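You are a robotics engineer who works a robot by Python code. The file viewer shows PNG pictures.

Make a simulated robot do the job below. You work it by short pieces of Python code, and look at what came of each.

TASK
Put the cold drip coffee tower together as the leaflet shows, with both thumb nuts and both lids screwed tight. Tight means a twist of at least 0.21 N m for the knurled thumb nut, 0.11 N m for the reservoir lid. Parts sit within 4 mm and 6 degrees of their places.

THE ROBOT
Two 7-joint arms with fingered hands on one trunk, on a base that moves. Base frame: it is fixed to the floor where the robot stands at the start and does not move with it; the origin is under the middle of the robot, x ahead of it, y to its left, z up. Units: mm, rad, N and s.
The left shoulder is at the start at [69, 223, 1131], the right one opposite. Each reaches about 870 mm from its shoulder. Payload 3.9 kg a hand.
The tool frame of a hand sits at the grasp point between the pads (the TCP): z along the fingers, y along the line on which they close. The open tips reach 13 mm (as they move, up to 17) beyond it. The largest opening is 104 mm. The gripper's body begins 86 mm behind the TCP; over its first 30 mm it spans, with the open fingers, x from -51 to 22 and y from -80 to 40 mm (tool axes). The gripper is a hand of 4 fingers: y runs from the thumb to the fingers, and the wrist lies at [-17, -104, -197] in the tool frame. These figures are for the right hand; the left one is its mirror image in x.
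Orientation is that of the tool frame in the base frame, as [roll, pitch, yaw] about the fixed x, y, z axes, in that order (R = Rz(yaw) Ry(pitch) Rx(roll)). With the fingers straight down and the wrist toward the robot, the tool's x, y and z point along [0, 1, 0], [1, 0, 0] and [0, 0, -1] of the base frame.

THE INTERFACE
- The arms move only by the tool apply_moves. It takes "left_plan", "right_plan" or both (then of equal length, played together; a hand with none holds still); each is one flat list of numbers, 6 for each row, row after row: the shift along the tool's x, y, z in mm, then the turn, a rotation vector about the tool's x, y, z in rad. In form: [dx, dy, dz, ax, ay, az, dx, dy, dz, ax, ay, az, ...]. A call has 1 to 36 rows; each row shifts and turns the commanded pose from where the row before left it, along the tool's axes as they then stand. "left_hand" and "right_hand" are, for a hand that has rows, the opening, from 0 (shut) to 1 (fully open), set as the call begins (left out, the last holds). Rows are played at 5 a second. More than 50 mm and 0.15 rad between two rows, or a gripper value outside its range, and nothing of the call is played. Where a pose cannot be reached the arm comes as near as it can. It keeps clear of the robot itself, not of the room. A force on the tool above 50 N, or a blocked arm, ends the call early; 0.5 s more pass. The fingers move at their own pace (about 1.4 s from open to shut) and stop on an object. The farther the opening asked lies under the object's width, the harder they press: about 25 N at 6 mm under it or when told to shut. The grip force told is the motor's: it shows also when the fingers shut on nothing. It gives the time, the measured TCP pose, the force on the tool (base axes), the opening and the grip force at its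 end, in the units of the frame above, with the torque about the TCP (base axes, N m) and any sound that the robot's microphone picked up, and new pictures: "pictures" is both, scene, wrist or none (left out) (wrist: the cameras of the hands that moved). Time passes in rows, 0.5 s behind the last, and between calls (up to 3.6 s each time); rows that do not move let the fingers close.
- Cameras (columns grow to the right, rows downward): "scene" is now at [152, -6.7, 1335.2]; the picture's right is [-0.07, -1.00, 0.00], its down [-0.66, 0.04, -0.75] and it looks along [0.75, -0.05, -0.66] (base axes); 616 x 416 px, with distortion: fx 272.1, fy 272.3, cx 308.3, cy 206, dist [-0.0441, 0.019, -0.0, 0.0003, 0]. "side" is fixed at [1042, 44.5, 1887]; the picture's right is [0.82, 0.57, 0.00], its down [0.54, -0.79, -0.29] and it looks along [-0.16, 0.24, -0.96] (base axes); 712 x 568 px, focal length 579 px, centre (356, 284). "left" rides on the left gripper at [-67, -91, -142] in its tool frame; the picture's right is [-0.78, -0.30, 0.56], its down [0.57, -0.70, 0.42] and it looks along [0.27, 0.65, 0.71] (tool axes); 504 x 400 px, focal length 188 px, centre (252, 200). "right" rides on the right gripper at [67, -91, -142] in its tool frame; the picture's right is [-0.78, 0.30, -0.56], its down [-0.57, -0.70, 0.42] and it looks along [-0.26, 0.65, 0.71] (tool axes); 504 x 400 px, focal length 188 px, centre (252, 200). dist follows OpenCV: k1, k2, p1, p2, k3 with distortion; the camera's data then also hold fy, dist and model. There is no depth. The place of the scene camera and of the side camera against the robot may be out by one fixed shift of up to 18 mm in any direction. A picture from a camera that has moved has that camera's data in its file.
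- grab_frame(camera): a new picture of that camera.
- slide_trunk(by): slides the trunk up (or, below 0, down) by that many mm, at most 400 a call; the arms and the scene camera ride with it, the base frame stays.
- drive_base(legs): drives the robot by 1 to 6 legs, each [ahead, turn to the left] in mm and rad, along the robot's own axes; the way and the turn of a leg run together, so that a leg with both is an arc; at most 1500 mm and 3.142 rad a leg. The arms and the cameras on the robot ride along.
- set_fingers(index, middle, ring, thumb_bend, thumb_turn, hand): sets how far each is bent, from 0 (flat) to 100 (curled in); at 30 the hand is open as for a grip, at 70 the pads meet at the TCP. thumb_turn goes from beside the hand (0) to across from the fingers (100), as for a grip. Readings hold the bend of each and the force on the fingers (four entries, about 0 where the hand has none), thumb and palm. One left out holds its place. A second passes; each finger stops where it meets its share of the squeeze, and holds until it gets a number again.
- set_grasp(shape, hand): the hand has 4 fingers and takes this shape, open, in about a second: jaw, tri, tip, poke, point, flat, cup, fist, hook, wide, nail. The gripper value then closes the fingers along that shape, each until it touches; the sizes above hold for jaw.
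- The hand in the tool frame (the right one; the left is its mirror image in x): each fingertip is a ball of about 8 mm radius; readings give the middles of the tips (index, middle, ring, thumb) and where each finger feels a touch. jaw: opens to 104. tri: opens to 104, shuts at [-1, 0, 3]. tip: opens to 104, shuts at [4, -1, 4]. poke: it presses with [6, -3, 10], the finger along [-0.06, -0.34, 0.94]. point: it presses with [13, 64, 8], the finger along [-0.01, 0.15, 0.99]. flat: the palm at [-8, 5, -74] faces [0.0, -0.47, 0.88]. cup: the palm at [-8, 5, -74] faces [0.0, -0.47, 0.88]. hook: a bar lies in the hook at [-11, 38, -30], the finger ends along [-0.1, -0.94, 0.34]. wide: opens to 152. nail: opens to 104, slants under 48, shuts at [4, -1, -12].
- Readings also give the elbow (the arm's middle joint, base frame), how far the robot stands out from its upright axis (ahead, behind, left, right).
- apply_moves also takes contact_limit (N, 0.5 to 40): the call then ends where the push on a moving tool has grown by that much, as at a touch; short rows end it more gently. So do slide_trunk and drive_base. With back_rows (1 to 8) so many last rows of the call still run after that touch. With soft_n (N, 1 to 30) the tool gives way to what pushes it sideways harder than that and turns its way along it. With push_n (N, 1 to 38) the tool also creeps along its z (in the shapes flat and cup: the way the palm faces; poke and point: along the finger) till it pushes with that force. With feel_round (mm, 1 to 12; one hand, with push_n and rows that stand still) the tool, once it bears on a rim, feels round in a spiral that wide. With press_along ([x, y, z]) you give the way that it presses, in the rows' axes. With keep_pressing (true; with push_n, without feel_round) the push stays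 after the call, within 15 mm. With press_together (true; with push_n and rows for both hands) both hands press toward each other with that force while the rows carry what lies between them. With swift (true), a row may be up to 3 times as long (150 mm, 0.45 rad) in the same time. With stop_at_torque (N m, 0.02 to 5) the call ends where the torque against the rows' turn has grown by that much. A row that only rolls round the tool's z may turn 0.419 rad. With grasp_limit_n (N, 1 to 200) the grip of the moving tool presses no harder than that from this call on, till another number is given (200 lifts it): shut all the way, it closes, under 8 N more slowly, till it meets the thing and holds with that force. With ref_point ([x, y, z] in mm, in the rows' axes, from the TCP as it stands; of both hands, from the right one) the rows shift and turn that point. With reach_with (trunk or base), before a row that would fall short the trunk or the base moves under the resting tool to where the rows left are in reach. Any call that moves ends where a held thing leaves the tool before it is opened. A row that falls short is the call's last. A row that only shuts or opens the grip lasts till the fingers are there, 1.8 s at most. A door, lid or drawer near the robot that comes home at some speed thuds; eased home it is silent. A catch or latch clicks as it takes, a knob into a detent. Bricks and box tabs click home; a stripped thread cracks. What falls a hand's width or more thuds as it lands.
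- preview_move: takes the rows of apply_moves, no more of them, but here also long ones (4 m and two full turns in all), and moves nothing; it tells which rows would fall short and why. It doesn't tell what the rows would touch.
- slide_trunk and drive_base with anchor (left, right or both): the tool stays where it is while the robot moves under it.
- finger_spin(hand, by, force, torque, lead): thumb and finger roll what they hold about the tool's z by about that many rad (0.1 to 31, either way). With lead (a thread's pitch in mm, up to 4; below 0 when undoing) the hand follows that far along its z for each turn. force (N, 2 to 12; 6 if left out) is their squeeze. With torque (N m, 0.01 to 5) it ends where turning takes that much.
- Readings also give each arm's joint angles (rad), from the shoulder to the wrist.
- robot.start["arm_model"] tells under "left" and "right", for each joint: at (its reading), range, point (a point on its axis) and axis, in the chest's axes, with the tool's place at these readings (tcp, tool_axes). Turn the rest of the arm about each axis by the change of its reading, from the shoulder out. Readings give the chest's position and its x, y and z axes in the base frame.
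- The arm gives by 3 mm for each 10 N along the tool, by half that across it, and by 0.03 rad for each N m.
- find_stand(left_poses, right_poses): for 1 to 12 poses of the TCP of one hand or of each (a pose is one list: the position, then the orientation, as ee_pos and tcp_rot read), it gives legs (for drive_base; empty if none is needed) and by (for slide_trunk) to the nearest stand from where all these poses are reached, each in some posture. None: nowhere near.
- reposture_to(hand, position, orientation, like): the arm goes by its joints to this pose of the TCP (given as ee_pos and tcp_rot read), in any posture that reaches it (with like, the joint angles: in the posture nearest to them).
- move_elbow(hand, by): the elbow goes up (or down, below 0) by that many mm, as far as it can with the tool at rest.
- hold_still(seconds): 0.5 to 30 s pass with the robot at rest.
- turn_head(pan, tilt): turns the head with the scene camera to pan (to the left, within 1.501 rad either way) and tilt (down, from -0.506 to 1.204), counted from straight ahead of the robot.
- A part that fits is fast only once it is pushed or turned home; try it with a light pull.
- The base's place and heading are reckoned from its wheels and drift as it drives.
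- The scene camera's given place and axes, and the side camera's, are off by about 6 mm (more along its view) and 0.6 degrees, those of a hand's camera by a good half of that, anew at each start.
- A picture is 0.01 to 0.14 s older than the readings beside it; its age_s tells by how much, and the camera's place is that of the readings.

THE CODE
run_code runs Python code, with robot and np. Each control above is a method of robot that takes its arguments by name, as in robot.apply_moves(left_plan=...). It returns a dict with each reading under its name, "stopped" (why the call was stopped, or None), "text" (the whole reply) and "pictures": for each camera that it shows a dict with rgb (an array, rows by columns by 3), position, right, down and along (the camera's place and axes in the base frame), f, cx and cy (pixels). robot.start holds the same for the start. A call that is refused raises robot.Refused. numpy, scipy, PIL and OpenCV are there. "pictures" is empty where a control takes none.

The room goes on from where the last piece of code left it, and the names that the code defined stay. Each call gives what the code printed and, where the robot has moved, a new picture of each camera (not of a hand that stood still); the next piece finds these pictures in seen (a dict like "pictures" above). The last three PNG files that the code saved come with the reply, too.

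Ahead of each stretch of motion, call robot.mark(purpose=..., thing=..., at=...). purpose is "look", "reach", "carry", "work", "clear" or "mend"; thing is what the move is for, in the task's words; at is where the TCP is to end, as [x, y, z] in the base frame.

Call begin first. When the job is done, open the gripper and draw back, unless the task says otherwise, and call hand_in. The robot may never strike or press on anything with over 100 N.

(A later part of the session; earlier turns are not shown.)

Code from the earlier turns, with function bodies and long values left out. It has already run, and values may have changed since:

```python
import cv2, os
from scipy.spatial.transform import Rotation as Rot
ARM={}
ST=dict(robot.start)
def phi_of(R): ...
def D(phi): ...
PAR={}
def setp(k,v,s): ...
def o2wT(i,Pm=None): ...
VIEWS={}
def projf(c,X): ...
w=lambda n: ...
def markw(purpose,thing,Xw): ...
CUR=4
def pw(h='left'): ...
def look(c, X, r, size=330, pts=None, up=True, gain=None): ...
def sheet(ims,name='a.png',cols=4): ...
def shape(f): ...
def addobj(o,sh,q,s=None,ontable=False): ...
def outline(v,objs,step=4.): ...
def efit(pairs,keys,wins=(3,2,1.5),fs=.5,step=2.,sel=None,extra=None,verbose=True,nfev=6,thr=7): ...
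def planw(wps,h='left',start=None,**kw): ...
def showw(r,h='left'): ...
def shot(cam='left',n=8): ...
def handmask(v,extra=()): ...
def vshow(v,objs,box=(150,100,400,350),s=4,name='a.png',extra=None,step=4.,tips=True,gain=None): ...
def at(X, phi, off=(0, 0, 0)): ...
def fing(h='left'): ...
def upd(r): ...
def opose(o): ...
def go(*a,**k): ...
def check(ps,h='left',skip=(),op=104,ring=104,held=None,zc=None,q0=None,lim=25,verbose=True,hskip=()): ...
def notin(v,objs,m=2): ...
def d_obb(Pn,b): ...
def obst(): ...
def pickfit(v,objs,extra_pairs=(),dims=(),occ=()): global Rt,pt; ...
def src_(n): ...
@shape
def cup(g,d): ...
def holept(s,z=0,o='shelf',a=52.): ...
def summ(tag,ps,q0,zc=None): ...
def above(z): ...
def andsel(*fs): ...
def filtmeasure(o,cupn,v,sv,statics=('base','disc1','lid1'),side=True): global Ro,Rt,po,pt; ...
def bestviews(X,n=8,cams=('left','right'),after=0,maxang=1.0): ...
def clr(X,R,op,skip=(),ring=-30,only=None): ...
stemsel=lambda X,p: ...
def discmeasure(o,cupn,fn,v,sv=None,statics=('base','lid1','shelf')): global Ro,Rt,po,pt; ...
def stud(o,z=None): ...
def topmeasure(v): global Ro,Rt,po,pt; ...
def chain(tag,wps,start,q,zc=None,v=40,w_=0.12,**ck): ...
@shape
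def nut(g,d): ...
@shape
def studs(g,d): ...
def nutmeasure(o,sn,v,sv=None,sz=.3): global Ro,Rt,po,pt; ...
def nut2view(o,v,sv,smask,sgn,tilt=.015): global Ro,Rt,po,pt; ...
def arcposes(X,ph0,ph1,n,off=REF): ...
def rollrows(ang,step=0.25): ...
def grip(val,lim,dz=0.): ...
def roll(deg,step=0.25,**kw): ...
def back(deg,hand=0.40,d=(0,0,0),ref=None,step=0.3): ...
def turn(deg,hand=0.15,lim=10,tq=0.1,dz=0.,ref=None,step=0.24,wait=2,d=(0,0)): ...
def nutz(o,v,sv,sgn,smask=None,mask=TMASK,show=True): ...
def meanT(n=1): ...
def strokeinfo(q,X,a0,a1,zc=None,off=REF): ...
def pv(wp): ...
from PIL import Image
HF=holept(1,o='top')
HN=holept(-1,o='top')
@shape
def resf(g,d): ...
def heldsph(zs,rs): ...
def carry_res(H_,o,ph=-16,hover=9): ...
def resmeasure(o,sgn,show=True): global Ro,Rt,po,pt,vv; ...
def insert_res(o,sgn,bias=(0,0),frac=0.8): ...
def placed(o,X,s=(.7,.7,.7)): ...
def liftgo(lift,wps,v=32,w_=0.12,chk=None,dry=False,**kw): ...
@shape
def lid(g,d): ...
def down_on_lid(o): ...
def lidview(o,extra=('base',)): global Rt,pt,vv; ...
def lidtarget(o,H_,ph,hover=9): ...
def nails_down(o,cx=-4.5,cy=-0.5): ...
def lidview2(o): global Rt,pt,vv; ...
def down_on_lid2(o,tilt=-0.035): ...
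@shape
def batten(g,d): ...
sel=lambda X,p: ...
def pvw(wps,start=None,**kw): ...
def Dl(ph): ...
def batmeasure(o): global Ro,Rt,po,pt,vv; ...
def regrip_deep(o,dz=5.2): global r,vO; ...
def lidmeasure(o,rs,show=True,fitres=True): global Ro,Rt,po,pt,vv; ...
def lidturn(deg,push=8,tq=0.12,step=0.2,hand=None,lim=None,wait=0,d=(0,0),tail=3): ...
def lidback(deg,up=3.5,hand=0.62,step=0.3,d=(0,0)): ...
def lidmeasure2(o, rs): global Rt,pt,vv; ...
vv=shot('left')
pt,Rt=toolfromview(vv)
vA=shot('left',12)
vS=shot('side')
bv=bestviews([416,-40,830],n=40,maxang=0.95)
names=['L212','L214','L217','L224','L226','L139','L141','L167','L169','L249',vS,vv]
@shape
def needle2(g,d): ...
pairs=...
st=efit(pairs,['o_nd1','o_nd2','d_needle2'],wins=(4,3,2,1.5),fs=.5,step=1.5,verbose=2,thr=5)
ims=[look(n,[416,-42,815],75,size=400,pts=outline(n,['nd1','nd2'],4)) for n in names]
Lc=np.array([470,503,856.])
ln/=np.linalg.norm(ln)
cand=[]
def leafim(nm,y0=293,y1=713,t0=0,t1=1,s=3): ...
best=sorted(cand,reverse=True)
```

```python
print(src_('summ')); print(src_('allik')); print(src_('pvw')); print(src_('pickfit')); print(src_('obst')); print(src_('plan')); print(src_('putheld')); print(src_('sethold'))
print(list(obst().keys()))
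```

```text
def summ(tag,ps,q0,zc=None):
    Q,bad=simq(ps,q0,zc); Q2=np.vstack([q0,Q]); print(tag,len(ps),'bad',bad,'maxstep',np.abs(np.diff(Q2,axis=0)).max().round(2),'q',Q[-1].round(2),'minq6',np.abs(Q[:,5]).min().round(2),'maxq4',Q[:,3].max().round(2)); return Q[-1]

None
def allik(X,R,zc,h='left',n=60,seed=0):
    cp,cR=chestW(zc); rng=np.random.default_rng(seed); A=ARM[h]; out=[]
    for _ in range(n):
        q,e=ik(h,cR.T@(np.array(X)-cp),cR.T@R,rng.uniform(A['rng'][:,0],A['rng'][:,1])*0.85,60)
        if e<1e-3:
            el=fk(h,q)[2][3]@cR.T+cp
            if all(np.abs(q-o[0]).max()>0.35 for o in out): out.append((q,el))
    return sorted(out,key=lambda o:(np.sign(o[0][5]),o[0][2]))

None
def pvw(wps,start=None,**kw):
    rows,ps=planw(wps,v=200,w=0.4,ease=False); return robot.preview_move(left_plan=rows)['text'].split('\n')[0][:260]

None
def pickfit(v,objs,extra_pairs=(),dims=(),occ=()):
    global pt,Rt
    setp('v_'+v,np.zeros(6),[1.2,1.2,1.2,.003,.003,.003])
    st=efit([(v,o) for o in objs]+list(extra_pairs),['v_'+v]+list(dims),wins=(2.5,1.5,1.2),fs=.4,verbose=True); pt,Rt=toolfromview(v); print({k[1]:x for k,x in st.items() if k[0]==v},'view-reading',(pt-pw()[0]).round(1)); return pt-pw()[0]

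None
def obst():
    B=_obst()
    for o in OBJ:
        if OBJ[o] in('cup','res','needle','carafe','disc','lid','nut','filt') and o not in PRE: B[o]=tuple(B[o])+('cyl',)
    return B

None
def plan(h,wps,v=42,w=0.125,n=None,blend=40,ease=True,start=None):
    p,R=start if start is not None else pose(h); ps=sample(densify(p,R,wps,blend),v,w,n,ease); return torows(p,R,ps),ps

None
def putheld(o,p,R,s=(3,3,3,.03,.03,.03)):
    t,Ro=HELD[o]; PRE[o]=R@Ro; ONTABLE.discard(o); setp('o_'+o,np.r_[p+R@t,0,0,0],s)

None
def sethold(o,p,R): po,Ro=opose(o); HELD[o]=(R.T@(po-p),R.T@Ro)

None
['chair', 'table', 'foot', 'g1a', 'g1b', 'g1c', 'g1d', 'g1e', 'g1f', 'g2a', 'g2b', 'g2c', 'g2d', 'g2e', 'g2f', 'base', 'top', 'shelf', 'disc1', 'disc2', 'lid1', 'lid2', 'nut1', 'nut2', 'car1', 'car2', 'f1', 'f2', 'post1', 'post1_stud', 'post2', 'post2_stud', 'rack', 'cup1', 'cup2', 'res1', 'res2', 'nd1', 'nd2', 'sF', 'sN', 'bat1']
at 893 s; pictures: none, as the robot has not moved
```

```python
def ndR(o,phi):   # hand aligned with the needle's axis
    q=PAR['o_'+o]; return Rot.from_rotvec([q[4],q[5],0]).as_matrix()@D(phi)
def ndpt(o,s):    # point on the axis, s above the knob top
    p,R=opose(o); return p+R[:,2]*s
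OFFN=np.array([0.8,1.5,0.])
HUB1=np.array([HF[0],HF[1],1073.5]); HUB2=np.array([HN[0],HN[1],1073.5])
NH=(np.array([[0.8,1.5,z] for z in range(0,130,10)],float),np.array([9,9]+[3]*11,float))
q0=np.array(ST['left_joint angles']); p0,R0=pw()
for phi,phi2 in [(-20,-20),(-40,-40),(-60,-60),(0,-30),(-20,-60),(20,-20)]:
    print('=====',phi,phi2)
    R=ndR('nd1',phi)
    s,q=chain('reach',[(np.array([214,543,1103.]),D(-95),15),(np.array([300,400,1085.]),D(-70)),(np.array([420,140,1000.]),D(phi-10)),(at(ndpt('nd1',45),R,OFFN),R,20),(at(ndpt('nd1',-9.3),R,OFFN),R)],(p0,R0),q0,op=45,ring=-30,skip=('nd1','lid2','res2'))
    s,q=chain('carry',[(at(ndpt('nd1',75),R,OFFN),R,15),(np.array([440,120,1080.]),D(phi)),(np.array([425,300,1185.]),D((phi+phi2)/2)),(np.array([330,540,1215.]),D(phi2)),(at(HUB1+[0,0,138],phi2,OFFN),D(phi2))],s,q,v=30,op=12,ring=-30,held=NH,skip=('nd1',))
    s,q=chain('insert',[(at(HUB1+[0,0,14],phi2,OFFN),D(phi2))],s,q,v=20,op=12,ring=-30,skip=('nd1',))
```

```text
===== -20 -20
reach 20 bad 0 maxstep 0.21 q [-0.03 -0.1  -0.7   1.12 -0.49 -0.61  0.58] minq6 0.61 maxq4 2.21
rows 20 ikfail [] q [-0.03 -0.1  -0.7   1.12 -0.49 -0.61  0.58] min|q6| 0.61 elbow [  50.  190. 1187.] near {}
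carry 32 bad 0 maxstep 0.13 q [-0.24  0.65  1.    1.83  1.26 -1.8  -0.86] minq6 0.66 maxq4 2.35
rows 32 ikfail [] q [-0.24  0.65  1.    1.83  1.26 -1.8  -0.86] min|q6| 0.66 elbow [ -30.  429. 1263.] near {('held', 'table'): (18, 0), ('held', 'rack'): (-4, 0), ('held', 'lid1'): (15, 31)}
insert 8 bad 0 maxstep 0.03 q [-0.25  0.52  0.87  1.66  1.14 -1.59 -1.08] minq6 1.59 maxq4 1.82
rows 8 ikfail [] q [-0.25  0.52  0.87  1.66  1.14 -1.59 -1.08] min|q6| 1.59 elbow [ -33.  397. 1239.] near {('hand', 'lid1'): (3, 7), ('hand', 'res1'): (15, 7)}
===== -40 -40
reach 20 bad 0 maxstep 0.17 q [ 0.06  0.03 -0.79  1.21  0.   -0.62  0.07] minq6 0.62 maxq4 2.17
rows 20 ikfail [] q [ 0.06  0.03 -0.79  1.21  0.   -0.62  0.07] min|q6| 0.62 elbow [  73.  226. 1186.] near {('hand', 'nd2'): (21, 19)}
carry 32 bad 0 maxstep 0.12 q [-0.31  0.84  0.91  1.67  1.51 -1.82 -1.12] minq6 0.67 maxq4 2.28
rows 32 ikfail [] q [-0.31  0.84  0.91  1.67  1.51 -1.82 -1.12] min|q6| 0.67 elbow [ -41.  464. 1305.] near {('held', 'table'): (18, 0), ('held', 'rack'): (-4, 0), ('held', 'lid1'): (15, 31)}
insert 8 bad 0 maxstep 0.03 q [-0.29  0.73  0.75  1.5   1.38 -1.64 -1.34] minq6 1.64 maxq4 1.66
rows 8 ikfail [] q [-0.29  0.73  0.75  1.5   1.38 -1.64 -1.34] min|q6| 1.64 elbow [ -37.  441. 1277.] near {('hand', 'lid1'): (3, 7), ('hand', 'res1'): (15, 7)}
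===== -60 -60
reach 20 bad 0 maxstep 0.16 q [ 0.21  0.14 -0.87  1.23  0.48 -0.67 -0.4 ] minq6 0.67 maxq4 2.14
rows 20 ikfail [] q [ 0.21  0.14 -0.87  1.23  0.48 -0.67 -0.4 ] min|q6| 0.67 elbow [ 112.  256. 1194.] near {('hand', 'nd2'): (12, 19)}
carry 32 bad 0 maxstep 0.12 q [-0.32  1.02  0.79  1.51  1.68 -1.89 -1.42] minq6 0.72 maxq4 2.18
rows 32 ikfail [] q [-0.32  1.02  0.79  1.51  1.68 -1.89 -1.42] min|q6| 0.72 elbow [ -32.  490. 1344.] near {('held', 'table'): (18, 0), ('held', 'rack'): (-4, 0), ('held', 'lid1'): (15, 31)}
insert 8 bad 0 maxstep 0.03 q [-0.26  0.91  0.59  1.34  1.54 -1.72 -1.63] minq6 1.72 maxq4 1.51
rows 8 ikfail [] q [-0.26  0.91  0.59  1.34  1.54 -1.72 -1.63] min|q6| 1.72 elbow [ -20.  473. 1311.] near {('hand', 'lid1'): (3, 7), ('hand', 'res1'): (15, 7)}
===== 0 -30
reach 21 bad 0 maxstep 0.24 q [-0.03 -0.19 -0.68  1.   -0.85 -0.72  1.12] minq6 0.72 maxq4 2.24
rows 21 ikfail [] q [-0.03 -0.19 -0.68  1.   -0.85 -0.72  1.12] min|q6| 0.72 elbow [  50.  167. 1192.] near {}
carry 32 bad 0 maxstep 0.13 q [-0.11  0.65  1.03  1.75  1.22 -1.97 -1.03] minq6 0.76 maxq4 2.35
rows 32 ikfail [] q [-0.11  0.65  1.03  1.75  1.22 -1.97 -1.03] min|q6| 0.76 elbow [   6.  431. 1258.] near {('held', 'table'): (18, 0), ('held', 'rack'): (-4, 0), ('held', 'lid1'): (15, 31)}
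insert 8 bad 0 maxstep 0.04 q [-0.15  0.53  0.92  1.58  1.1  -1.75 -1.26] minq6 1.75 maxq4 1.74
rows 8 ikfail [] q [-0.15  0.53  0.92  1.58  1.1  -1.75 -1.26] min|q6| 1.75 elbow [  -2.  402. 1236.] near {('hand', 'lid1'): (3, 7), ('hand', 'res1'): (15, 7)}
===== -20 -60
reach 20 bad 0 maxstep 0.21 q [-0.03 -0.1  -0.7   1.12 -0.49 -0.61  0.58] minq6 0.61 maxq4 2.21
rows 20 ikfail [] q [-0.03 -0.1  -0.7   1.12 -0.49 -0.61  0.58] min|q6| 0.61 elbow [  50.  190. 1187.] near {}
carry 32 bad 0 maxstep 0.13 q [-0.24  0.95  0.83  1.52  1.59 -1.98 -1.41] minq6 0.66 maxq4 2.29
rows 32 ikfail [] q [-0.24  0.95  0.83  1.52  1.59 -1.98 -1.41] min|q6| 0.66 elbow [ -17.  483. 1325.] near {('held', 'table'): (18, 0), ('held', 'rack'): (-4, 0), ('held', 'lid1'): (15, 31)}
insert 8 bad 0 maxstep 0.04 q [-0.21  0.84  0.65  1.34  1.44 -1.79 -1.64] minq6 1.79 maxq4 1.51
rows 8 ikfail [] q [-0.21  0.84  0.65  1.34  1.44 -1.79 -1.64] min|q6| 1.79 elbow [ -10.  464. 1296.] near {('hand', 'lid1'): (3, 7), ('hand', 'res1'): (15, 7)}
===== 20 -20
reach 24 bad 0 maxstep 0.21 q [ 0.02 -0.28 -0.65  0.85 -1.01 -0.91  1.53] minq6 0.91 maxq4 2.26
rows 24 ikfail [] q [ 0.02 -0.28 -0.65  0.85 -1.01 -0.91  1.53] min|q6| 0.91 elbow [  66.  142. 1201.] near {}
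carry 32 bad 0 maxstep 0.13 q [-0.04  0.55  1.08  1.82  1.06 -1.97 -0.94] minq6 0.94 maxq4 2.37
rows 32 ikfail [] q [-0.04  0.55  1.08  1.82  1.06 -1.97 -0.94] min|q6| 0.94 elbow [  25.  411. 1241.] near {('held', 'table'): (18, 0), ('held', 'rack'): (-4, 0), ('held', 'lid1'): (15, 31)}
insert 8 bad 0 maxstep 0.04 q [-0.1   0.42  1.    1.65  0.96 -1.73 -1.16] minq6 1.73 maxq4 1.81
rows 8 ikfail [] q [-0.1   0.42  1.    1.65  0.96 -1.73 -1.16] min|q6| 1.73 elbow [  12.  378. 1220.] near {('hand', 'lid1'): (3, 7), ('hand', 'res1'): (15, 7)}
at 893 s; pictures: none, as the robot has not moved
```

```python
print(ARM['left']['rng'].round(2).tolist())
PHN=-25
pc=np.array([213.,543.5,1076.3-13.5]); Rc=D(-56.5)@Rot.from_rotvec([0.017,0,0]).as_matrix()@Rot.from_rotvec([0,0,np.radians(42)]).as_matrix()
Rn=ndR('nd1',PHN); hov=at(ndpt('nd1',42),Rn,OFFN)
rows=[]
for dz in (6,9,13,16): rows+=[float(x) for x in Rc.T@np.array([0,0,dz])]+[0.,0.,0.]
r2,ps=planw([(np.array([232,505,1112.]),D(-92),15),(np.array([305,395,1085.]),D(-72)),(np.array([420,140,1000.]),D(PHN-10)),(at(ndpt('nd1',75),Rn,OFFN),Rn,25),(hov,Rn)],start=(pc+[0,0,44],Rc),v=42,w=0.125); rows+=r2
check(ps,op=45,ring=-30)
t=robot.preview_move(left_plan=rows)['text']; print(len(rows)//6,t.split('\n')[0][:200])
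assert t.startswith('every row')
markw('reach','needle',hov)
r=upd(robot.apply_moves(left_plan=rows)); showw(r); fing(); print(hov)
```

```text
[[-1.15, 2.97], [-0.4, 2.57], [-2.57, 2.57], [0.03, 2.51], [-2.86, 2.86], [-2.01, 2.01], [-3.0, 3.0]]
rows 18 ikfail [] q [-0.05 -0.02 -0.77  1.38 -0.3  -0.78  0.4 ] min|q6| 0.78 elbow [  42.  213. 1184.] near {('hand', 'lid2'): (22, 1)}
22 every row is in reach
t 894.7 l p [ 211.8  545.  1093.3] phi -98.4 tilt [-0.3  1.2] F [0.4 0.6 0.2] T [ 0.    0.01 -0.02] w 44.8 gf 0.1 elb [ -66.  492. 1378.] q [-0.55  1.13  0.37  1.73  1.79 -1.68 -1.93] zc 1474.6
   > stopped in row 5 (left hand): the held thing left the tool; the commanded pose is now the measured one
  tips [[-10.2, 30.4, 3.7], [10.6, 31.1, 4.2], [29.5, -6.7, -54.0], [-0.3, -31.1, 3.2]] touch None ff [0.1, 0.0, 0.1, 0.1, 0.0, 0.1] bend [53.0, 52.0, 95.0, 53.0, 100.0]
[415.913 -10.272 899.258]
at 895 s; pictures: scene, right, left, side
```

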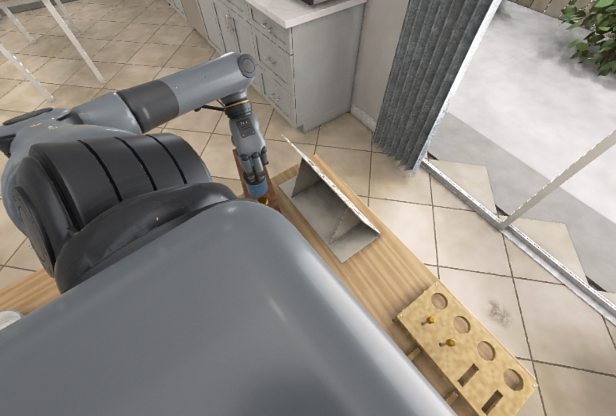

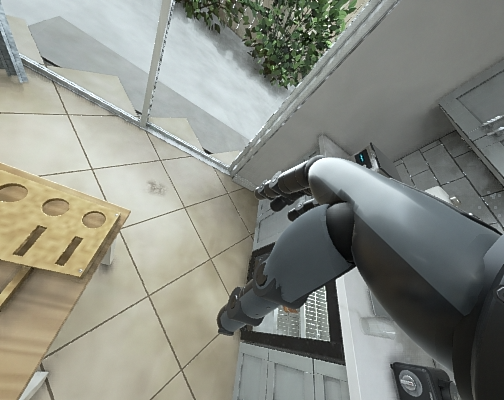

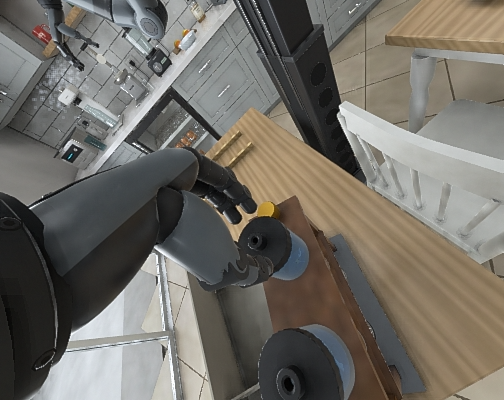

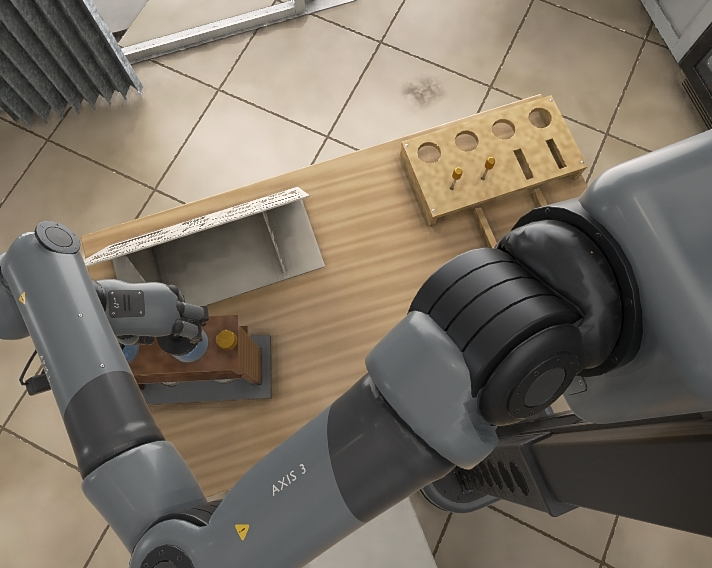

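```python
@shape
def hub(g,d):
    r,h,rh=d
    g.part(g.circ(r,0),g.circ(r,-h)); 
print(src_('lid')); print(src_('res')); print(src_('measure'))
placed('lid2',[HN[0],HN[1],1052.5]); lidmeasure2('lid2','res2'); vHub=vv
print(efit([(vv,'lid1')],['o_lid1'],wins=(3,2,1.5,1.2),fs=.4,thr=5), opose('lid2')[0])
vshow(vv,['lid1','lid2','res1','res2','top'],box=(220,190,380,400),s=5,name='a.png',gain=.7,step=2.5,tips=False)
```

```text
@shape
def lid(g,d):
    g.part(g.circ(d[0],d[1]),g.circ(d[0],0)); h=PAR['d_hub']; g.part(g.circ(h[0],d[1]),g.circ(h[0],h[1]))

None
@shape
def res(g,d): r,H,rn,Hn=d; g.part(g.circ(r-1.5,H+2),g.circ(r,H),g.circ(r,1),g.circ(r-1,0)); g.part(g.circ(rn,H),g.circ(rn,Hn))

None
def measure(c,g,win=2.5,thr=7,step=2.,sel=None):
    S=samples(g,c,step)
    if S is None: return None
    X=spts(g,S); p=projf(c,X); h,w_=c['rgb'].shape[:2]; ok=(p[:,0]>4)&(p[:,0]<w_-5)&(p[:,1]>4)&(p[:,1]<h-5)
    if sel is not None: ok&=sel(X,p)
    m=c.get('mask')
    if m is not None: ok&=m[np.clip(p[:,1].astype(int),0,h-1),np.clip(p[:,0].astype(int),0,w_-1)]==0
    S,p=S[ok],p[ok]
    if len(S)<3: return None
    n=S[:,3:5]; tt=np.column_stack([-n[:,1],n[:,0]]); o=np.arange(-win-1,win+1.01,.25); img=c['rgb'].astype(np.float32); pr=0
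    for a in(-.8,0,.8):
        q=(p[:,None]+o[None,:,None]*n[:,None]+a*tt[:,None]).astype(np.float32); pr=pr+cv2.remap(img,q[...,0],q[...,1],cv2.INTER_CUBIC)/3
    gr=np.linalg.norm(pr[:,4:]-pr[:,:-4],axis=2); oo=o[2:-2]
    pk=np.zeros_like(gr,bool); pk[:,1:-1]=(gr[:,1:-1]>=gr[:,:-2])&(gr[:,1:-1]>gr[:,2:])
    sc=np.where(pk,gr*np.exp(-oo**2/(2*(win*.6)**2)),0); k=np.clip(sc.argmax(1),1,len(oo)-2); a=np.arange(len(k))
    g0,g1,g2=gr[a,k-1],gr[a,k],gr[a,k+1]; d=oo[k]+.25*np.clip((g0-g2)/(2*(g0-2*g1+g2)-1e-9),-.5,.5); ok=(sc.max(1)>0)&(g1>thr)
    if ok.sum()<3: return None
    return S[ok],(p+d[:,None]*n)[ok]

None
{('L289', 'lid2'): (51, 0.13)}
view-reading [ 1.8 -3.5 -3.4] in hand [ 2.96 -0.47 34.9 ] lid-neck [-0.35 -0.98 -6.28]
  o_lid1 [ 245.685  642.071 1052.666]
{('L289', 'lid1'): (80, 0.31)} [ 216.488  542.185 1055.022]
at 895 s; pictures: a.png
```

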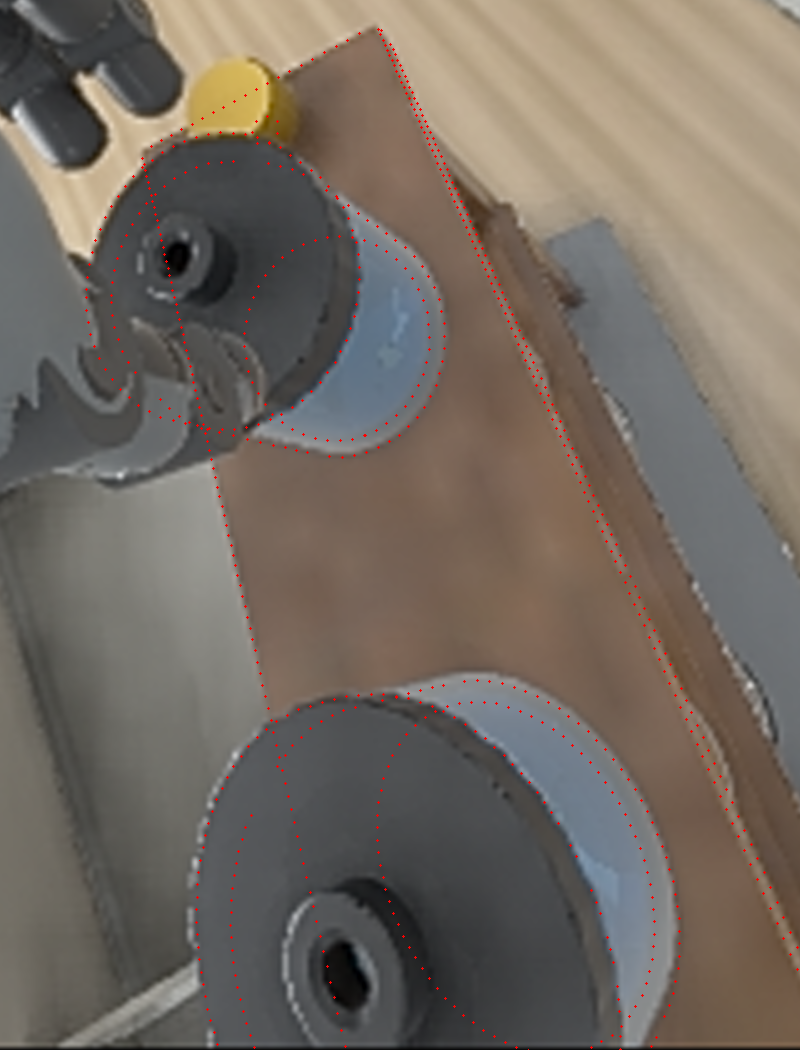

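```python
print(PAR['d_hub'],PAR['d_res'],[v for v in VIEWS][-14:])
for v in [v for v in VIEWS][-24:]:
    c=VIEWS[v]
    if c['cam']=='left': print(v,w(v)['position'].round(0),c['ST']['t'],c['ST']['left_grip_width'],end=' | ')
def circ3(c,r,n=40): a=np.linspace(0,2*np.pi,n,endpoint=False); return np.array(c)+np.column_stack([r*np.cos(a),r*np.sin(a),0*a])
ims=[]
for v,X in [('L286',HN),('L289',HN),('L289',HF),(vA,HF)]:
    X=np.array([X[0],X[1],0.])
    ims.append(look(v,X+[0,0,1058],42,size=600,gain=.6,pts=[np.vstack([circ3(X+[0,0,1063.7],29.4,60),circ3(X+[0,0,1052.5],29.4,60)]),np.vstack([circ3(X+[0,0,1073.5],8.3,24),circ3(X+[0,0,1063.7],8.3,24)])]))
sheet(ims,'a.png',2)
```

```text
[ 8.3 21.5] [28.896 50.723 25.404 62.107] ['L276', 'L277', 'L278', 'L279', 'L280', 'L281', 'L282', 'L283', 'L284', 'L285', 'L286', 'L287', 'S288', 'L289']
L266 [ 221.  532. 1194.] 822.2 46.8 | L267 [ 202.  536. 1184.] 826.3 44.0 | L268 [ 203.  539. 1194.] 827.6 62.4 | L269 [ 187.  545. 1193.] 832.4 46.9 | L270 [120. 148. 909.] 838.4 65.9 | L271 [117. 150. 870.] 841.5 63.4 | L272 [118. 149. 869.] 843.2 52.1 | L273 [148. -14. 903.] 846.7 52.0 | L274 [148. -13. 897.] 848.1 52.1 | L275 [146. -13. 892.] 849.7 60.9 | L276 [147. -13. 894.] 849.7 60.9 | L277 [146. -12. 894.] 851.2 51.2 | L278 [ 326.  508. 1217.] 859.1 51.0 | L279 [ 325.  511. 1206.] 861.1 51.0 | L280 [ 119.  485. 1202.] 865.6 47.3 | L281 [ 272.  642. 1200.] 868.9 47.1 | L282 [ 325.  572. 1205.] 874.5 62.9 | L283 [ 137.  622. 1195.] 882.3 46.9 | L284 [ 176.  647. 1194.] 885.3 46.6 | L285 [ 174.  650. 1196.] 885.3 46.6 | L286 [ 109.  581. 1210.] 888.2 60.5 | L287 [ 157.  634. 1218.] 893.4 45.1 | L289 [ 161.  638. 1229.] 894.7 44.8 |
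at 895 s; pictures: a.png
```

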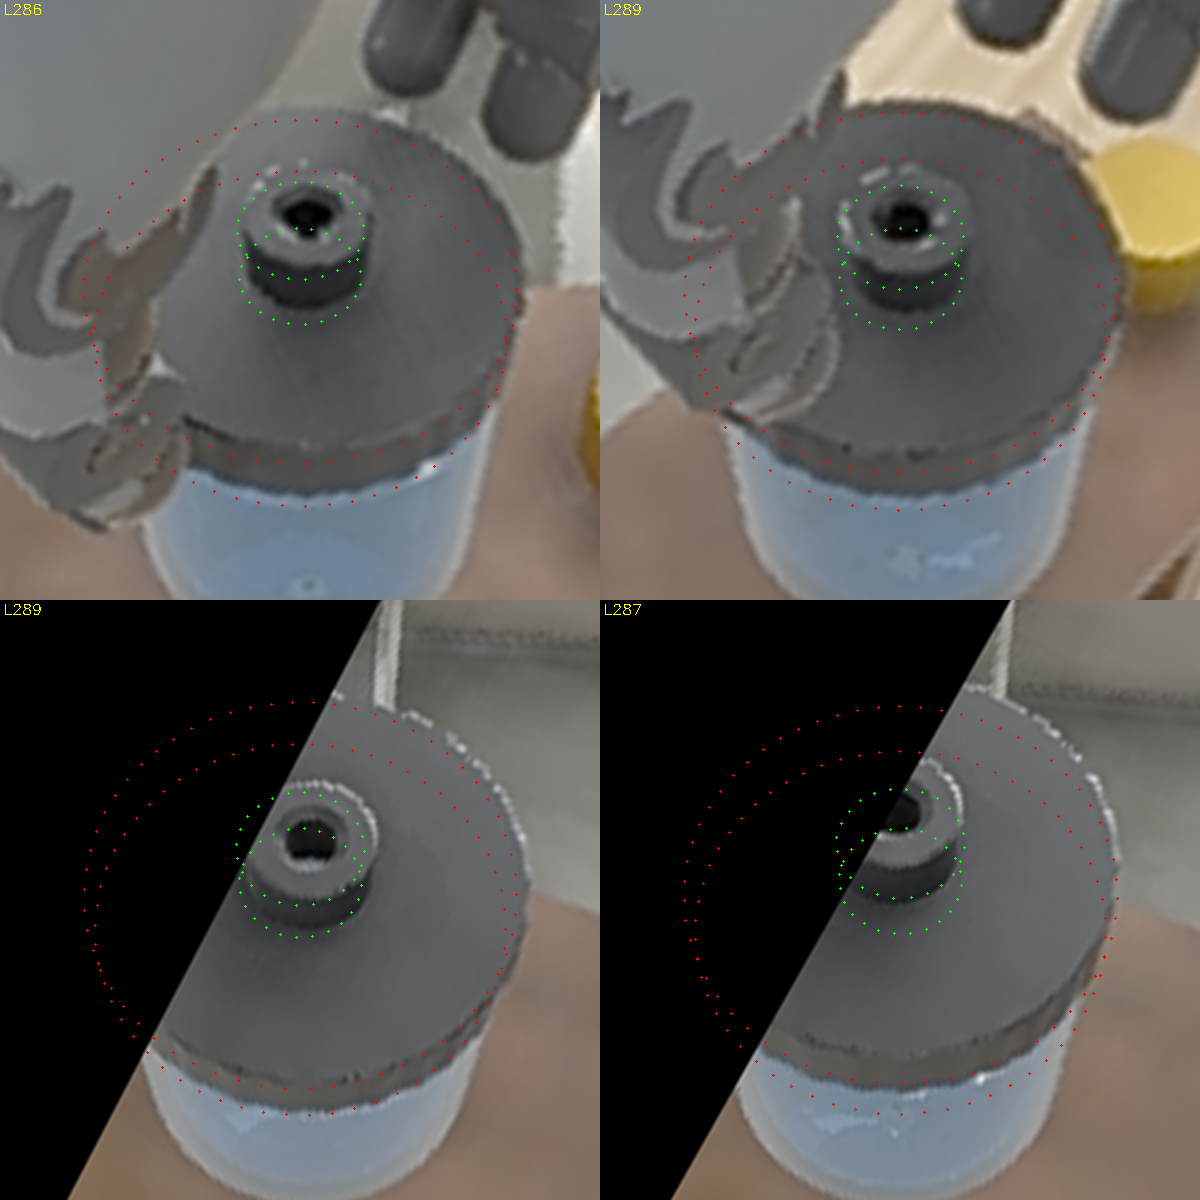

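```python
Rw,tw=o2wT(CUR)
for i in range(255,290):
    v='L%d'%i
    if v in VIEWS:
        S=VIEWS[v]['ST']; 
        print(v,S['t'],(Rw@np.array(S['left_ee_pos'])+tw).round(1),'w',S['left_grip_width'],'F',S['left_contact_force'],'Tz',S['left_ft_torque'][2],'touch',S.get('left_touch'),'v',PAR['v_'+v][:3].round(1))
```

```text
L255 793.2 [ 247.9  644.5 1078.7] w 51.3 F [0.4, 1.4, 0.5] Tz 0.02 touch [[-9.2, 27.7, 3.6], [10.0, 29.3, 4.7], None, [1.3, -29.5, 3.3]] v [-0.4 -1.8 -1.8]
L256 794.8 [ 246.5  643.3 1069.6] w 51.5 F [0.5, 0.7, 0.0] Tz 0.01 touch [[-8.4, 28.4, 3.7], [10.4, 28.7, 4.4], None, [1.4, -29.6, 2.8]] v [ 0.3 -2.6 -2.4]
L259 795.7 [ 246.5  643.3 1069.1] w 51.5 F [0.1, 0.3, 3.8] Tz 0.0 touch [[-9.4, 28.1, 3.8], [10.4, 29.1, 3.8], None, [0.3, -28.4, 2.9]] v [-0.1 -2.8 -3.1]
L260 799.5 [ 245.5  640.8 1066.5] w 47.5 F [2.0, -0.9, 6.2] Tz 0.03 touch [[-9.1, 28.2, 3.5], [10.6, 28.9, 3.7], None, [1.0, -29.5, 2.5]] v [ 2.1 -0.6 -2.6]
L261 802.9 [ 242.5  644.7 1065.3] w 47.5 F [0.3, -1.8, 9.8] Tz 0.03 touch [[-9.0, 28.3, 2.6], [9.3, 29.2, 3.6], None, [0.7, -29.7, 3.6]] v [ 2.4 -0.7 -2.8]
L262 806.7 [ 245.2  643.6 1063.1] w 65.8 F [0.5, 0.5, -0.2] Tz 0.02 touch None v [-1.2 -2.  -2.8]
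L263 807.7 [ 246.5  643.7 1066.8] w 50.1 F [0.3, 0.4, 0.0] Tz -0.02 touch [[-7.6, 28.8, 3.6], [9.3, 29.2, 3.8], None, [1.1, -28.8, 2.1]] v [-1.1 -1.9 -2.4]
L264 813.4 [ 242.4  644.2 1062.4] w 46.5 F [-0.9, 2.5, 11.9] Tz 0.02 touch [[-7.3, 27.4, 3.5], [9.1, 27.3, 4.2], None, [0.3, -29.6, 2.2]] v [ 2.2 -1.6 -2.9]
L265 817.1 [ 244.8  642.5 1062.7] w 64.9 F [-0.2, 0.2, 0.2] Tz 0.02 touch None v [-0.8 -1.4 -1.9]
L266 822.2 [ 247.7  643.2 1060.6] w 46.8 F [1.3, 0.2, 4.1] Tz 0.01 touch [[-8.0, 28.5, 4.1], [8.9, 28.6, 2.7], None, [-1.6, -28.6, 2.4]] v [-1.2  0.1 -3.1]
L267 826.3 [ 247.7  645.  1052.8] w 44.0 F [3.4, -1.1, 18.9] Tz 0.26 touch [[-8.3, 25.9, 3.5], [10.3, 26.0, 3.6], None, [-0.5, -29.1, 1.4]] v [-0.2  0.2 -3.6]
L268 827.6 [ 247.2  645.1 1060.5] w 62.4 F [0.0, -0.2, 0.3] Tz -0.03 touch None v [ 1.2 -0.7 -2.5]
L269 832.4 [ 245.5  644.9 1059.9] w 46.9 F [1.9, -0.6, 11.3] Tz 0.18 touch [[-7.6, 27.9, 3.8], [8.9, 28.0, 2.3], None, [1.0, -28.8, 3.1]] v [ 2.  -0.1 -3. ]
L270 838.4 [221.1 107.  771.2] w 65.9 F [0.3, 0.8, 0.3] Tz -0.03 touch None v [ 1.7  0.2 -0.8]
L271 841.5 [222.  109.9 732.3] w 63.4 F [-0.2, -0.6, 0.6] Tz 0.01 touch None v [ 1.3 -0.6  0.3]
L272 843.2 [221.9 110.3 732.2] w 52.1 F [0.4, -0.7, 3.0] Tz -0.02 touch [[-7.2, 28.2, 3.8], [8.4, 27.4, 3.2], None, [-0.6, -32.9, 7.5]] v [ 2.6 -2.1  0.8]
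L273 846.7 [252.8 -56.5 765.1] w 52.0 F [-0.7, 0.0, 0.4] Tz 0.03 touch [[-9.2, 27.8, 4.6], [9.3, 27.5, 4.2], None, [0.3, -28.7, 2.8]] v [0.2 2.  2.2]
L274 848.1 [252.8 -54.9 759.7] w 52.1 F [-0.5, -0.9, 0.3] Tz -0.01 touch [[-9.4, 28.1, 3.9], [9.0, 27.6, 3.7], None, [-0.7, -28.9, 4.3]] v [1.  1.5 2.8]
L275 849.7 [249.3 -55.2 754.1] w 60.9 F [-0.4, -0.9, -0.3] Tz 0.0 touch None v [0. 0. 0.]
L276 849.7 [249.3 -55.2 754.1] w 60.9 F [-0.4, -0.9, -0.3] Tz 0.0 touch None v [0.9 0.8 1.8]
L277 851.2 [249.2 -55.  754.1] w 51.2 F [-0.6, 1.0, 0.0] Tz -0.01 touch [[-8.1, 27.9, 3.0], [8.6, 28.4, 4.6], None, [1.4, -29.1, 2.4]] v [0.5 0.8 1.9]
L278 859.1 [ 216.9  541.7 1083.1] w 51.0 F [-0.1, 0.4, -0.3] Tz 0.01 touch [[-8.0, 28.3, 3.1], [8.8, 28.9, 3.8], None, [0.2, -29.2, 2.7]] v [-0.1 -2.7 -0.7]
L279 861.1 [ 217.5  544.7 1071. ] w 51.0 F [0.3, 0.5, 0.4] Tz 0.0 touch [[-8.2, 27.5, 3.5], [8.4, 28.5, 4.9], None, [0.6, -28.9, 2.9]] v [-1.1 -3.3 -2.1]
L280 865.6 [ 216.8  541.9 1068.4] w 47.3 F [-0.3, 0.1, 6.0] Tz 0.03 touch [[-8.7, 27.7, 4.5], [8.6, 28.8, 3.4], None, [-0.2, -28.8, 3.4]] v [ 0.9 -1.8 -2.6]
L281 868.9 [ 215.2  545.4 1066.4] w 47.1 F [0.6, 1.8, 6.2] Tz 0.03 touch [[-7.3, 27.8, 4.2], [8.3, 29.3, 2.6], None, [0.2, -28.8, 2.2]] v [-0.8  0.8 -4.5]
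L282 874.5 [ 218.4  546.7 1067.7] w 62.9 F [-0.2, 0.0, 0.3] Tz -0.01 touch None v [-1.3 -1.5 -0.6]
L283 882.3 [ 215.4  544.  1062.1] w 46.9 F [-1.6, 1.0, 10.2] Tz 0.08 touch [[-7.9, 29.3, 4.0], [9.8, 28.3, 4.3], None, [-1.1, -29.0, 3.2]] v [ 2.2 -2.3 -2.9]
L284 885.3 [ 213.5  544.7 1060. ] w 46.6 F [-0.9, -0.2, 13.5] Tz 0.1 touch [[-8.3, 27.9, 3.9], [9.2, 28.6, 3.6], None, [0.3, -28.8, 3.5]] v [ 1.7 -2.6 -2.3]
L285 885.3 [ 213.5  544.7 1060. ] w 46.6 F [-0.9, -0.2, 13.5] Tz 0.1 touch [[-8.3, 27.9, 3.9], [9.2, 28.6, 3.6], None, [0.3, -28.8, 3.5]] v [0. 0. 0.]
L286 888.2 [ 215.4  542.6 1076. ] w 60.5 F [-0.7, -0.3, 0.9] Tz -0.01 touch None v [ 1.8 -2.  -3.1]
L287 893.4 [ 209.6  543.8 1076.3] w 45.1 F [4.3, -2.5, 25.7] Tz 0.21 touch [None, [10.3, 25.4, 5.6], None, [-3.8, -29.9, 9.5]] v [0. 0. 0.]
L289 894.7 [ 211.8  545.  1093.3] w 44.8 F [-0.7, -0.3, 0.2] Tz -0.02 touch None v [ 1.8 -2.3 -4. ]
at 895 s; pictures: none, as the robot has not moved
```

```python
import copy
def phiv(v):
    S=VIEWS[v]['ST']; R=Rw@Rot.from_euler('xyz',S['left_tcp_rot']).as_matrix(); return phi_of(R)
print([(i,round(phiv('L%d'%i))) for i in range(255,290) if 'L%d'%i in VIEWS])
SAVE={k:PAR[k].copy() for k in PAR}
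def lidz(v,o,rs,H,z0):
    keep={k:PAR[k].copy() for k in ('o_'+o,'o_'+rs)}
    placed(rs,[H[0],H[1],1002.5],(1,1,.01)); placed(o,[H[0],H[1],z0],(1,1,4))
    def tie(Pm): return (Pm['o_'+o][:2]-Pm['o_'+rs][:2])/0.05
    st=efit([(v,o),(v,rs)],['o_'+o,'o_'+rs],wins=(3,2,1.5,1.2),fs=.4,thr=5,verbose=False,extra=tie,sel={rs:notin(v,[o],m=2)},step=1.2)
    print(v,o,'z0',z0,'lid',PAR['o_'+o].round(2),'res',PAR['o_'+rs].round(2),list(st.values()))
    out=PAR['o_'+o].copy()
    for k in keep: placed(k[2:],keep[k])
    return out
for v in ['L262','L265','L268','L287','L289']:
    for z0 in (1052,1056): lidz(v,'lid1','res1',HF,z0)
for v in ['L282','L286','L287','L289']:
    for z0 in (1052,1056): lidz(v,'lid2','res2',HN,z0)
```

```text
[(255, 130), (256, 130), (259, 130), (260, 20), (261, -110), (262, 125), (263, 125), (264, -110), (265, 105), (266, 41), (267, 31), (268, 31), (269, 22), (270, -58), (271, -58), (272, -58), (273, -58), (274, -58), (275, -58), (276, -58), (277, -58), (278, 128), (279, 128), (280, -7), (281, -157), (282, 158), (283, -82), (284, -106), (285, -106), (286, -56), (287, -98), (289, -98)]
L262 lid1 z0 1052 lid [ 245.48  642.96 1053.45] res [ 245.48  642.96 1002.5 ] [(60, 0.19), (63, 0.09)]
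L262 lid1 z0 1056 lid [ 245.45  642.88 1059.52] res [ 245.45  642.88 1002.5 ] [(56, 0.19), (65, 0.09)]
L265 lid1 z0 1052 lid [ 246.46  643.29 1056.91] res [ 246.45  643.29 1002.5 ] [(61, 0.16), (69, 0.09)]
L265 lid1 z0 1056 lid [ 246.47  643.3  1056.93] res [ 246.47  643.3  1002.5 ] [(61, 0.16), (71, 0.09)]
L268 lid1 z0 1052 lid [ 244.98  641.83 1056.6 ] res [ 244.98  641.83 1002.5 ] [(56, 0.23), (68, 0.13)]
L268 lid1 z0 1056 lid [ 244.98  641.83 1056.61] res [ 244.98  641.83 1002.5 ] [(56, 0.22), (70, 0.13)]
L287 lid1 z0 1052 lid [ 246.03  644.16 1057.89] res [ 246.03  644.16 1002.5 ] [(128, 0.26), (83, 0.08)]
L287 lid1 z0 1056 lid [ 246.03  644.16 1057.92] res [ 246.02  644.16 1002.5 ] [(128, 0.25), (85, 0.08)]
L289 lid1 z0 1052 lid [ 245.16  641.96 1053.99] res [ 244.55  641.96 1002.5 ] [(134, 0.19), (89, 0.16)]
L289 lid1 z0 1056 lid [ 245.08  641.99 1054.23] res [ 244.56  641.98 1002.5 ] [(138, 0.21), (90, 0.17)]
L282 lid2 z0 1052 lid [ 217.46  543.33 1054.42] res [ 217.46  543.32 1002.5 ] [(60, 0.24), (63, 0.08)]
L282 lid2 z0 1056 lid [ 217.45  543.23 1059.98] res [ 217.45  543.23 1002.5 ] [(55, 0.14), (65, 0.05)]
L286 lid2 z0 1052 lid [ 216.03  542.71 1056.11] res [ 216.02  542.7  1002.5 ] [(74, 0.16), (68, 0.15)]
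L286 lid2 z0 1056 lid [ 216.03  542.71 1056.13] res [ 216.02  542.7  1002.5 ] [(74, 0.15), (69, 0.16)]
L287 lid2 z0 1052 lid [ 217.52  543.73 1056.93] res [ 217.51  543.72 1002.5 ] [(41, 0.46), (64, 0.11)]
L287 lid2 z0 1056 lid [ 217.53  543.73 1056.97] res [ 217.52  543.73 1002.5 ] [(41, 0.49), (66, 0.12)]
L289 lid2 z0 1052 lid [ 216.25  542.69 1055.98] res [ 216.24  542.69 1002.5 ] [(85, 0.18), (67, 0.14)]
L289 lid2 z0 1056 lid [ 216.25  542.69 1055.99] res [ 216.25  542.7  1002.5 ] [(85, 0.18), (70, 0.14)]
at 895 s; pictures: none, as the robot has not moved
```

```python
placed('lid1',[245.4,642.8,1056.3]); placed('lid2',[216.4,542.7,1056.1])
HUB1=np.array([245.4,642.8,1077.3]); HUB2=np.array([216.4,542.7,1077.1])
markw('reach','needle',hov)
r=go([(np.array([222,528,1112.]),D(-95),15),(np.array([305,395,1090.]),D(-72)),(np.array([420,140,1000.]),D(PHN-10)),(at(ndpt('nd1',70),Rn,OFFN),Rn,25),(at(ndpt('nd1',30),Rn,OFFN),Rn)],hand=0.34,chk=dict(op=40,ring=-30)); fing(); print(at(ndpt('nd1',30),Rn,OFFN),np.degrees(Rn[:2,2]))
```

```text
rows 18 ikfail [] q [-0.04 -0.03 -0.76  1.32 -0.32 -0.73  0.41] min|q6| 0.73 elbow [  44.  210. 1186.] near {('hand', 'lid2'): (19, 1), ('hand', 'nd1'): (23, 17)}
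t 899.0 l p [415.4 -11.4 886.5] phi -25.2 tilt [-0.5  2.2] F [0.6 0.2 0. ] T [ 0.    0.   -0.02] w 34.6 gf 0.1 elb [  89.  264. 1192.] q [ 0.13  0.18 -1.01  1.35 -0.23 -0.77  0.73] zc 1475.3
  tips [[-8.5, 26.0, 3.8], [10.7, 26.9, 4.3], [29.5, -6.7, -54.0], [-0.6, -27.2, 2.7]] touch None ff [0.0, 0.1, 0.0, 0.0, 0.0, 0.0] bend [56.0, 56.0, 95.0, 57.0, 100.0]
[415.81   -9.831 887.267] [-0.489  2.107]
at 899 s; pictures: scene, left, side
```

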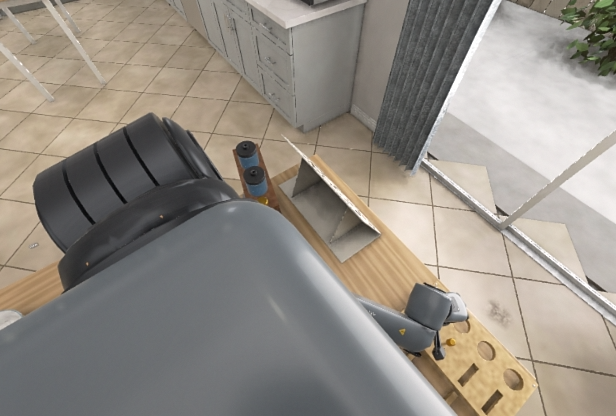

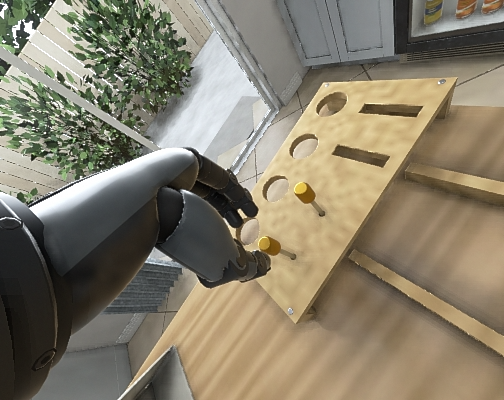

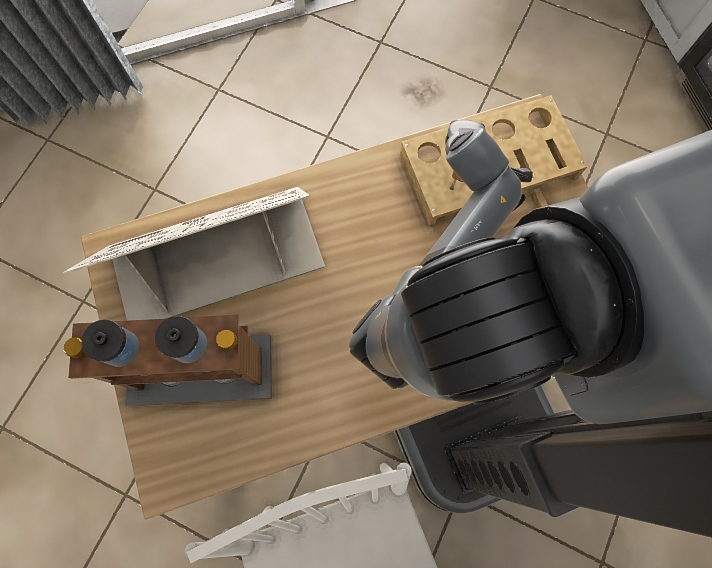

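```python
v1=shot('left',12); handmask(v1); dv=pickfit(v1,['nd1','nd2','rack'])
po,Ro=opose('nd1'); print('knob top in tool',(Rt.T@(po-pt)).round(2),'axis in tool',np.degrees(Rt.T@Ro[:,2]).round(1)[:2])
vshow(v1,['nd1','nd2','rack'],box=(210,160,350,300),s=7,name='a.png',step=2.5,tips=True)
vS2=shot('side'); vshow(vS2,['lid2','lid1','res1','res2','top','nut1','nut2','base'],box=(55,295,285,420),s=6,name='b.png',gain=.8,step=4,tips=False)
```

```text
{'nd1': (35, 0.47), 'nd2': (44, 0.3), 'rack': (443, 0.15)} view-reading [0.6 0.9 0.9]
knob top in tool [ 1.52  0.99 30.11] axis in tool [-0.2 -0. ]
at 899 s; pictures: a.png, b.png
```

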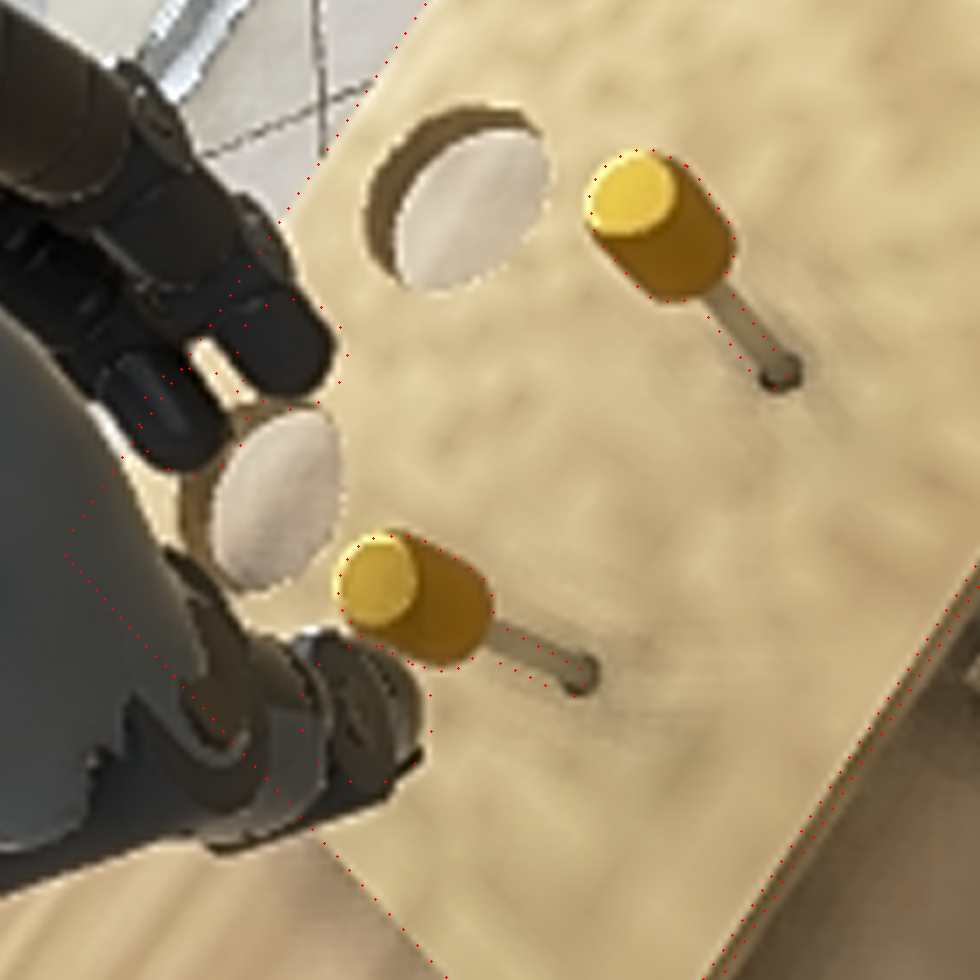

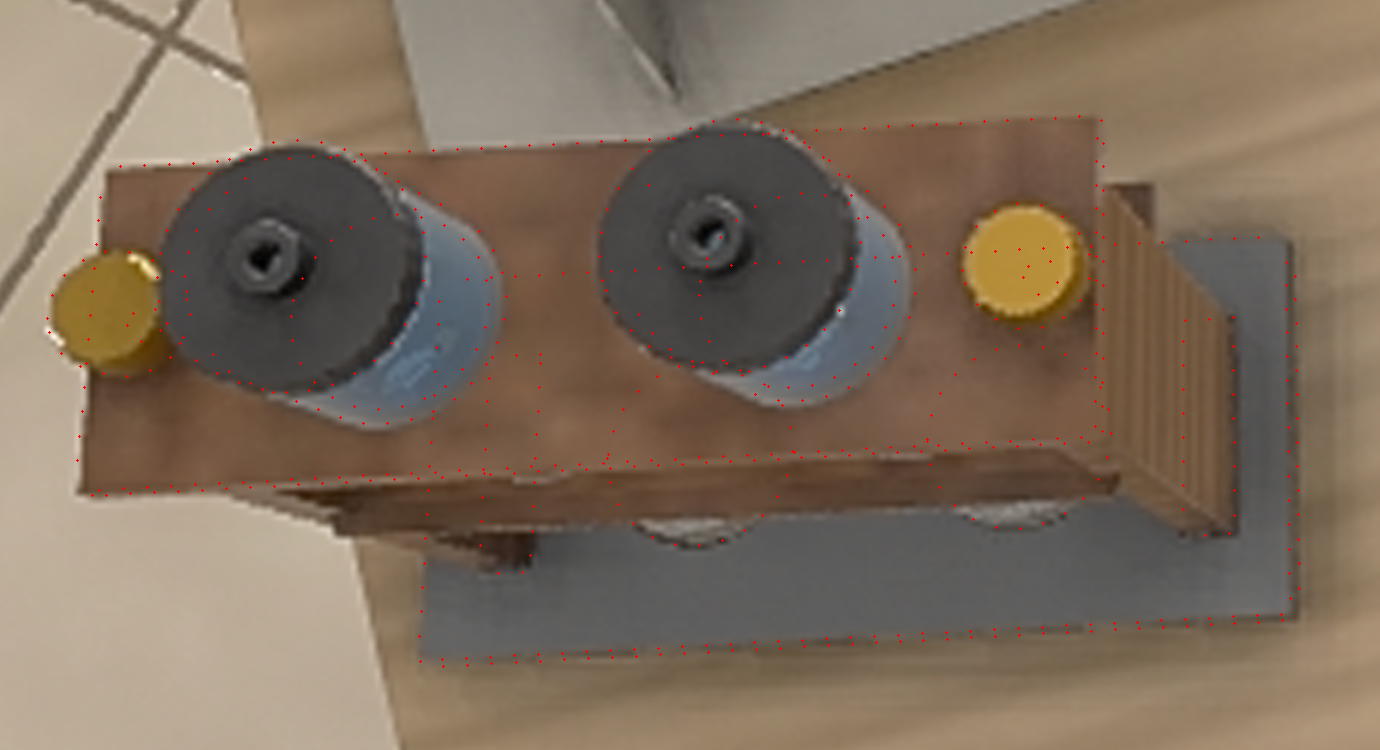

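```python
p,R=pw(); tgt=p+R@np.array([0.3,-0.5,39.8])
markw('reach','needle',tgt)
r=go([(tgt,R)],v=13,hand=0.29); 
v2=shot('left',10); handmask(v2); dv=pickfit(v2,['nd1','nd2','rack'])
po,Ro=opose('nd1'); print('knob top in tool',(Rt.T@(po-pt)).round(2),'axis in tool',np.degrees(Rt.T@Ro[:,2]).round(1)[:2]); fing()
vshow(v2,['nd1','nd2','rack'],box=(200,160,340,300),s=7,name='a.png',step=2.5,tips=True)
```

```text
t 900.3 l p [413.9 -10.  847. ] phi -25.1 tilt [-0.7  2.2] F [-0.3  1.1  0.3] T [0.04 0.   0.03] w 31.3 gf 0.1 elb [  90.  250. 1189.] q [ 0.14  0.13 -1.01  1.17 -0.29 -0.64  0.78] zc 1475.3
{'nd1': (24, 0.8), 'nd2': (55, 0.47), 'rack': (492, 0.3)} view-reading [0.1 1.1 1.4]
knob top in tool [ 1.92  2.57 -8.89] axis in tool [-0.2 -0.1]
  tips [[-9.2, 23.4, 3.7], [10.4, 23.0, 4.9], [29.5, -6.7, -54.0], [-0.5, -24.0, 2.9]] touch None ff [0.0, 0.1, 0.1, 0.0, 0.0, 0.0] bend [58.0, 59.0, 95.0, 58.0, 100.0]
at 900 s; pictures: scene, left, side, a.png
```

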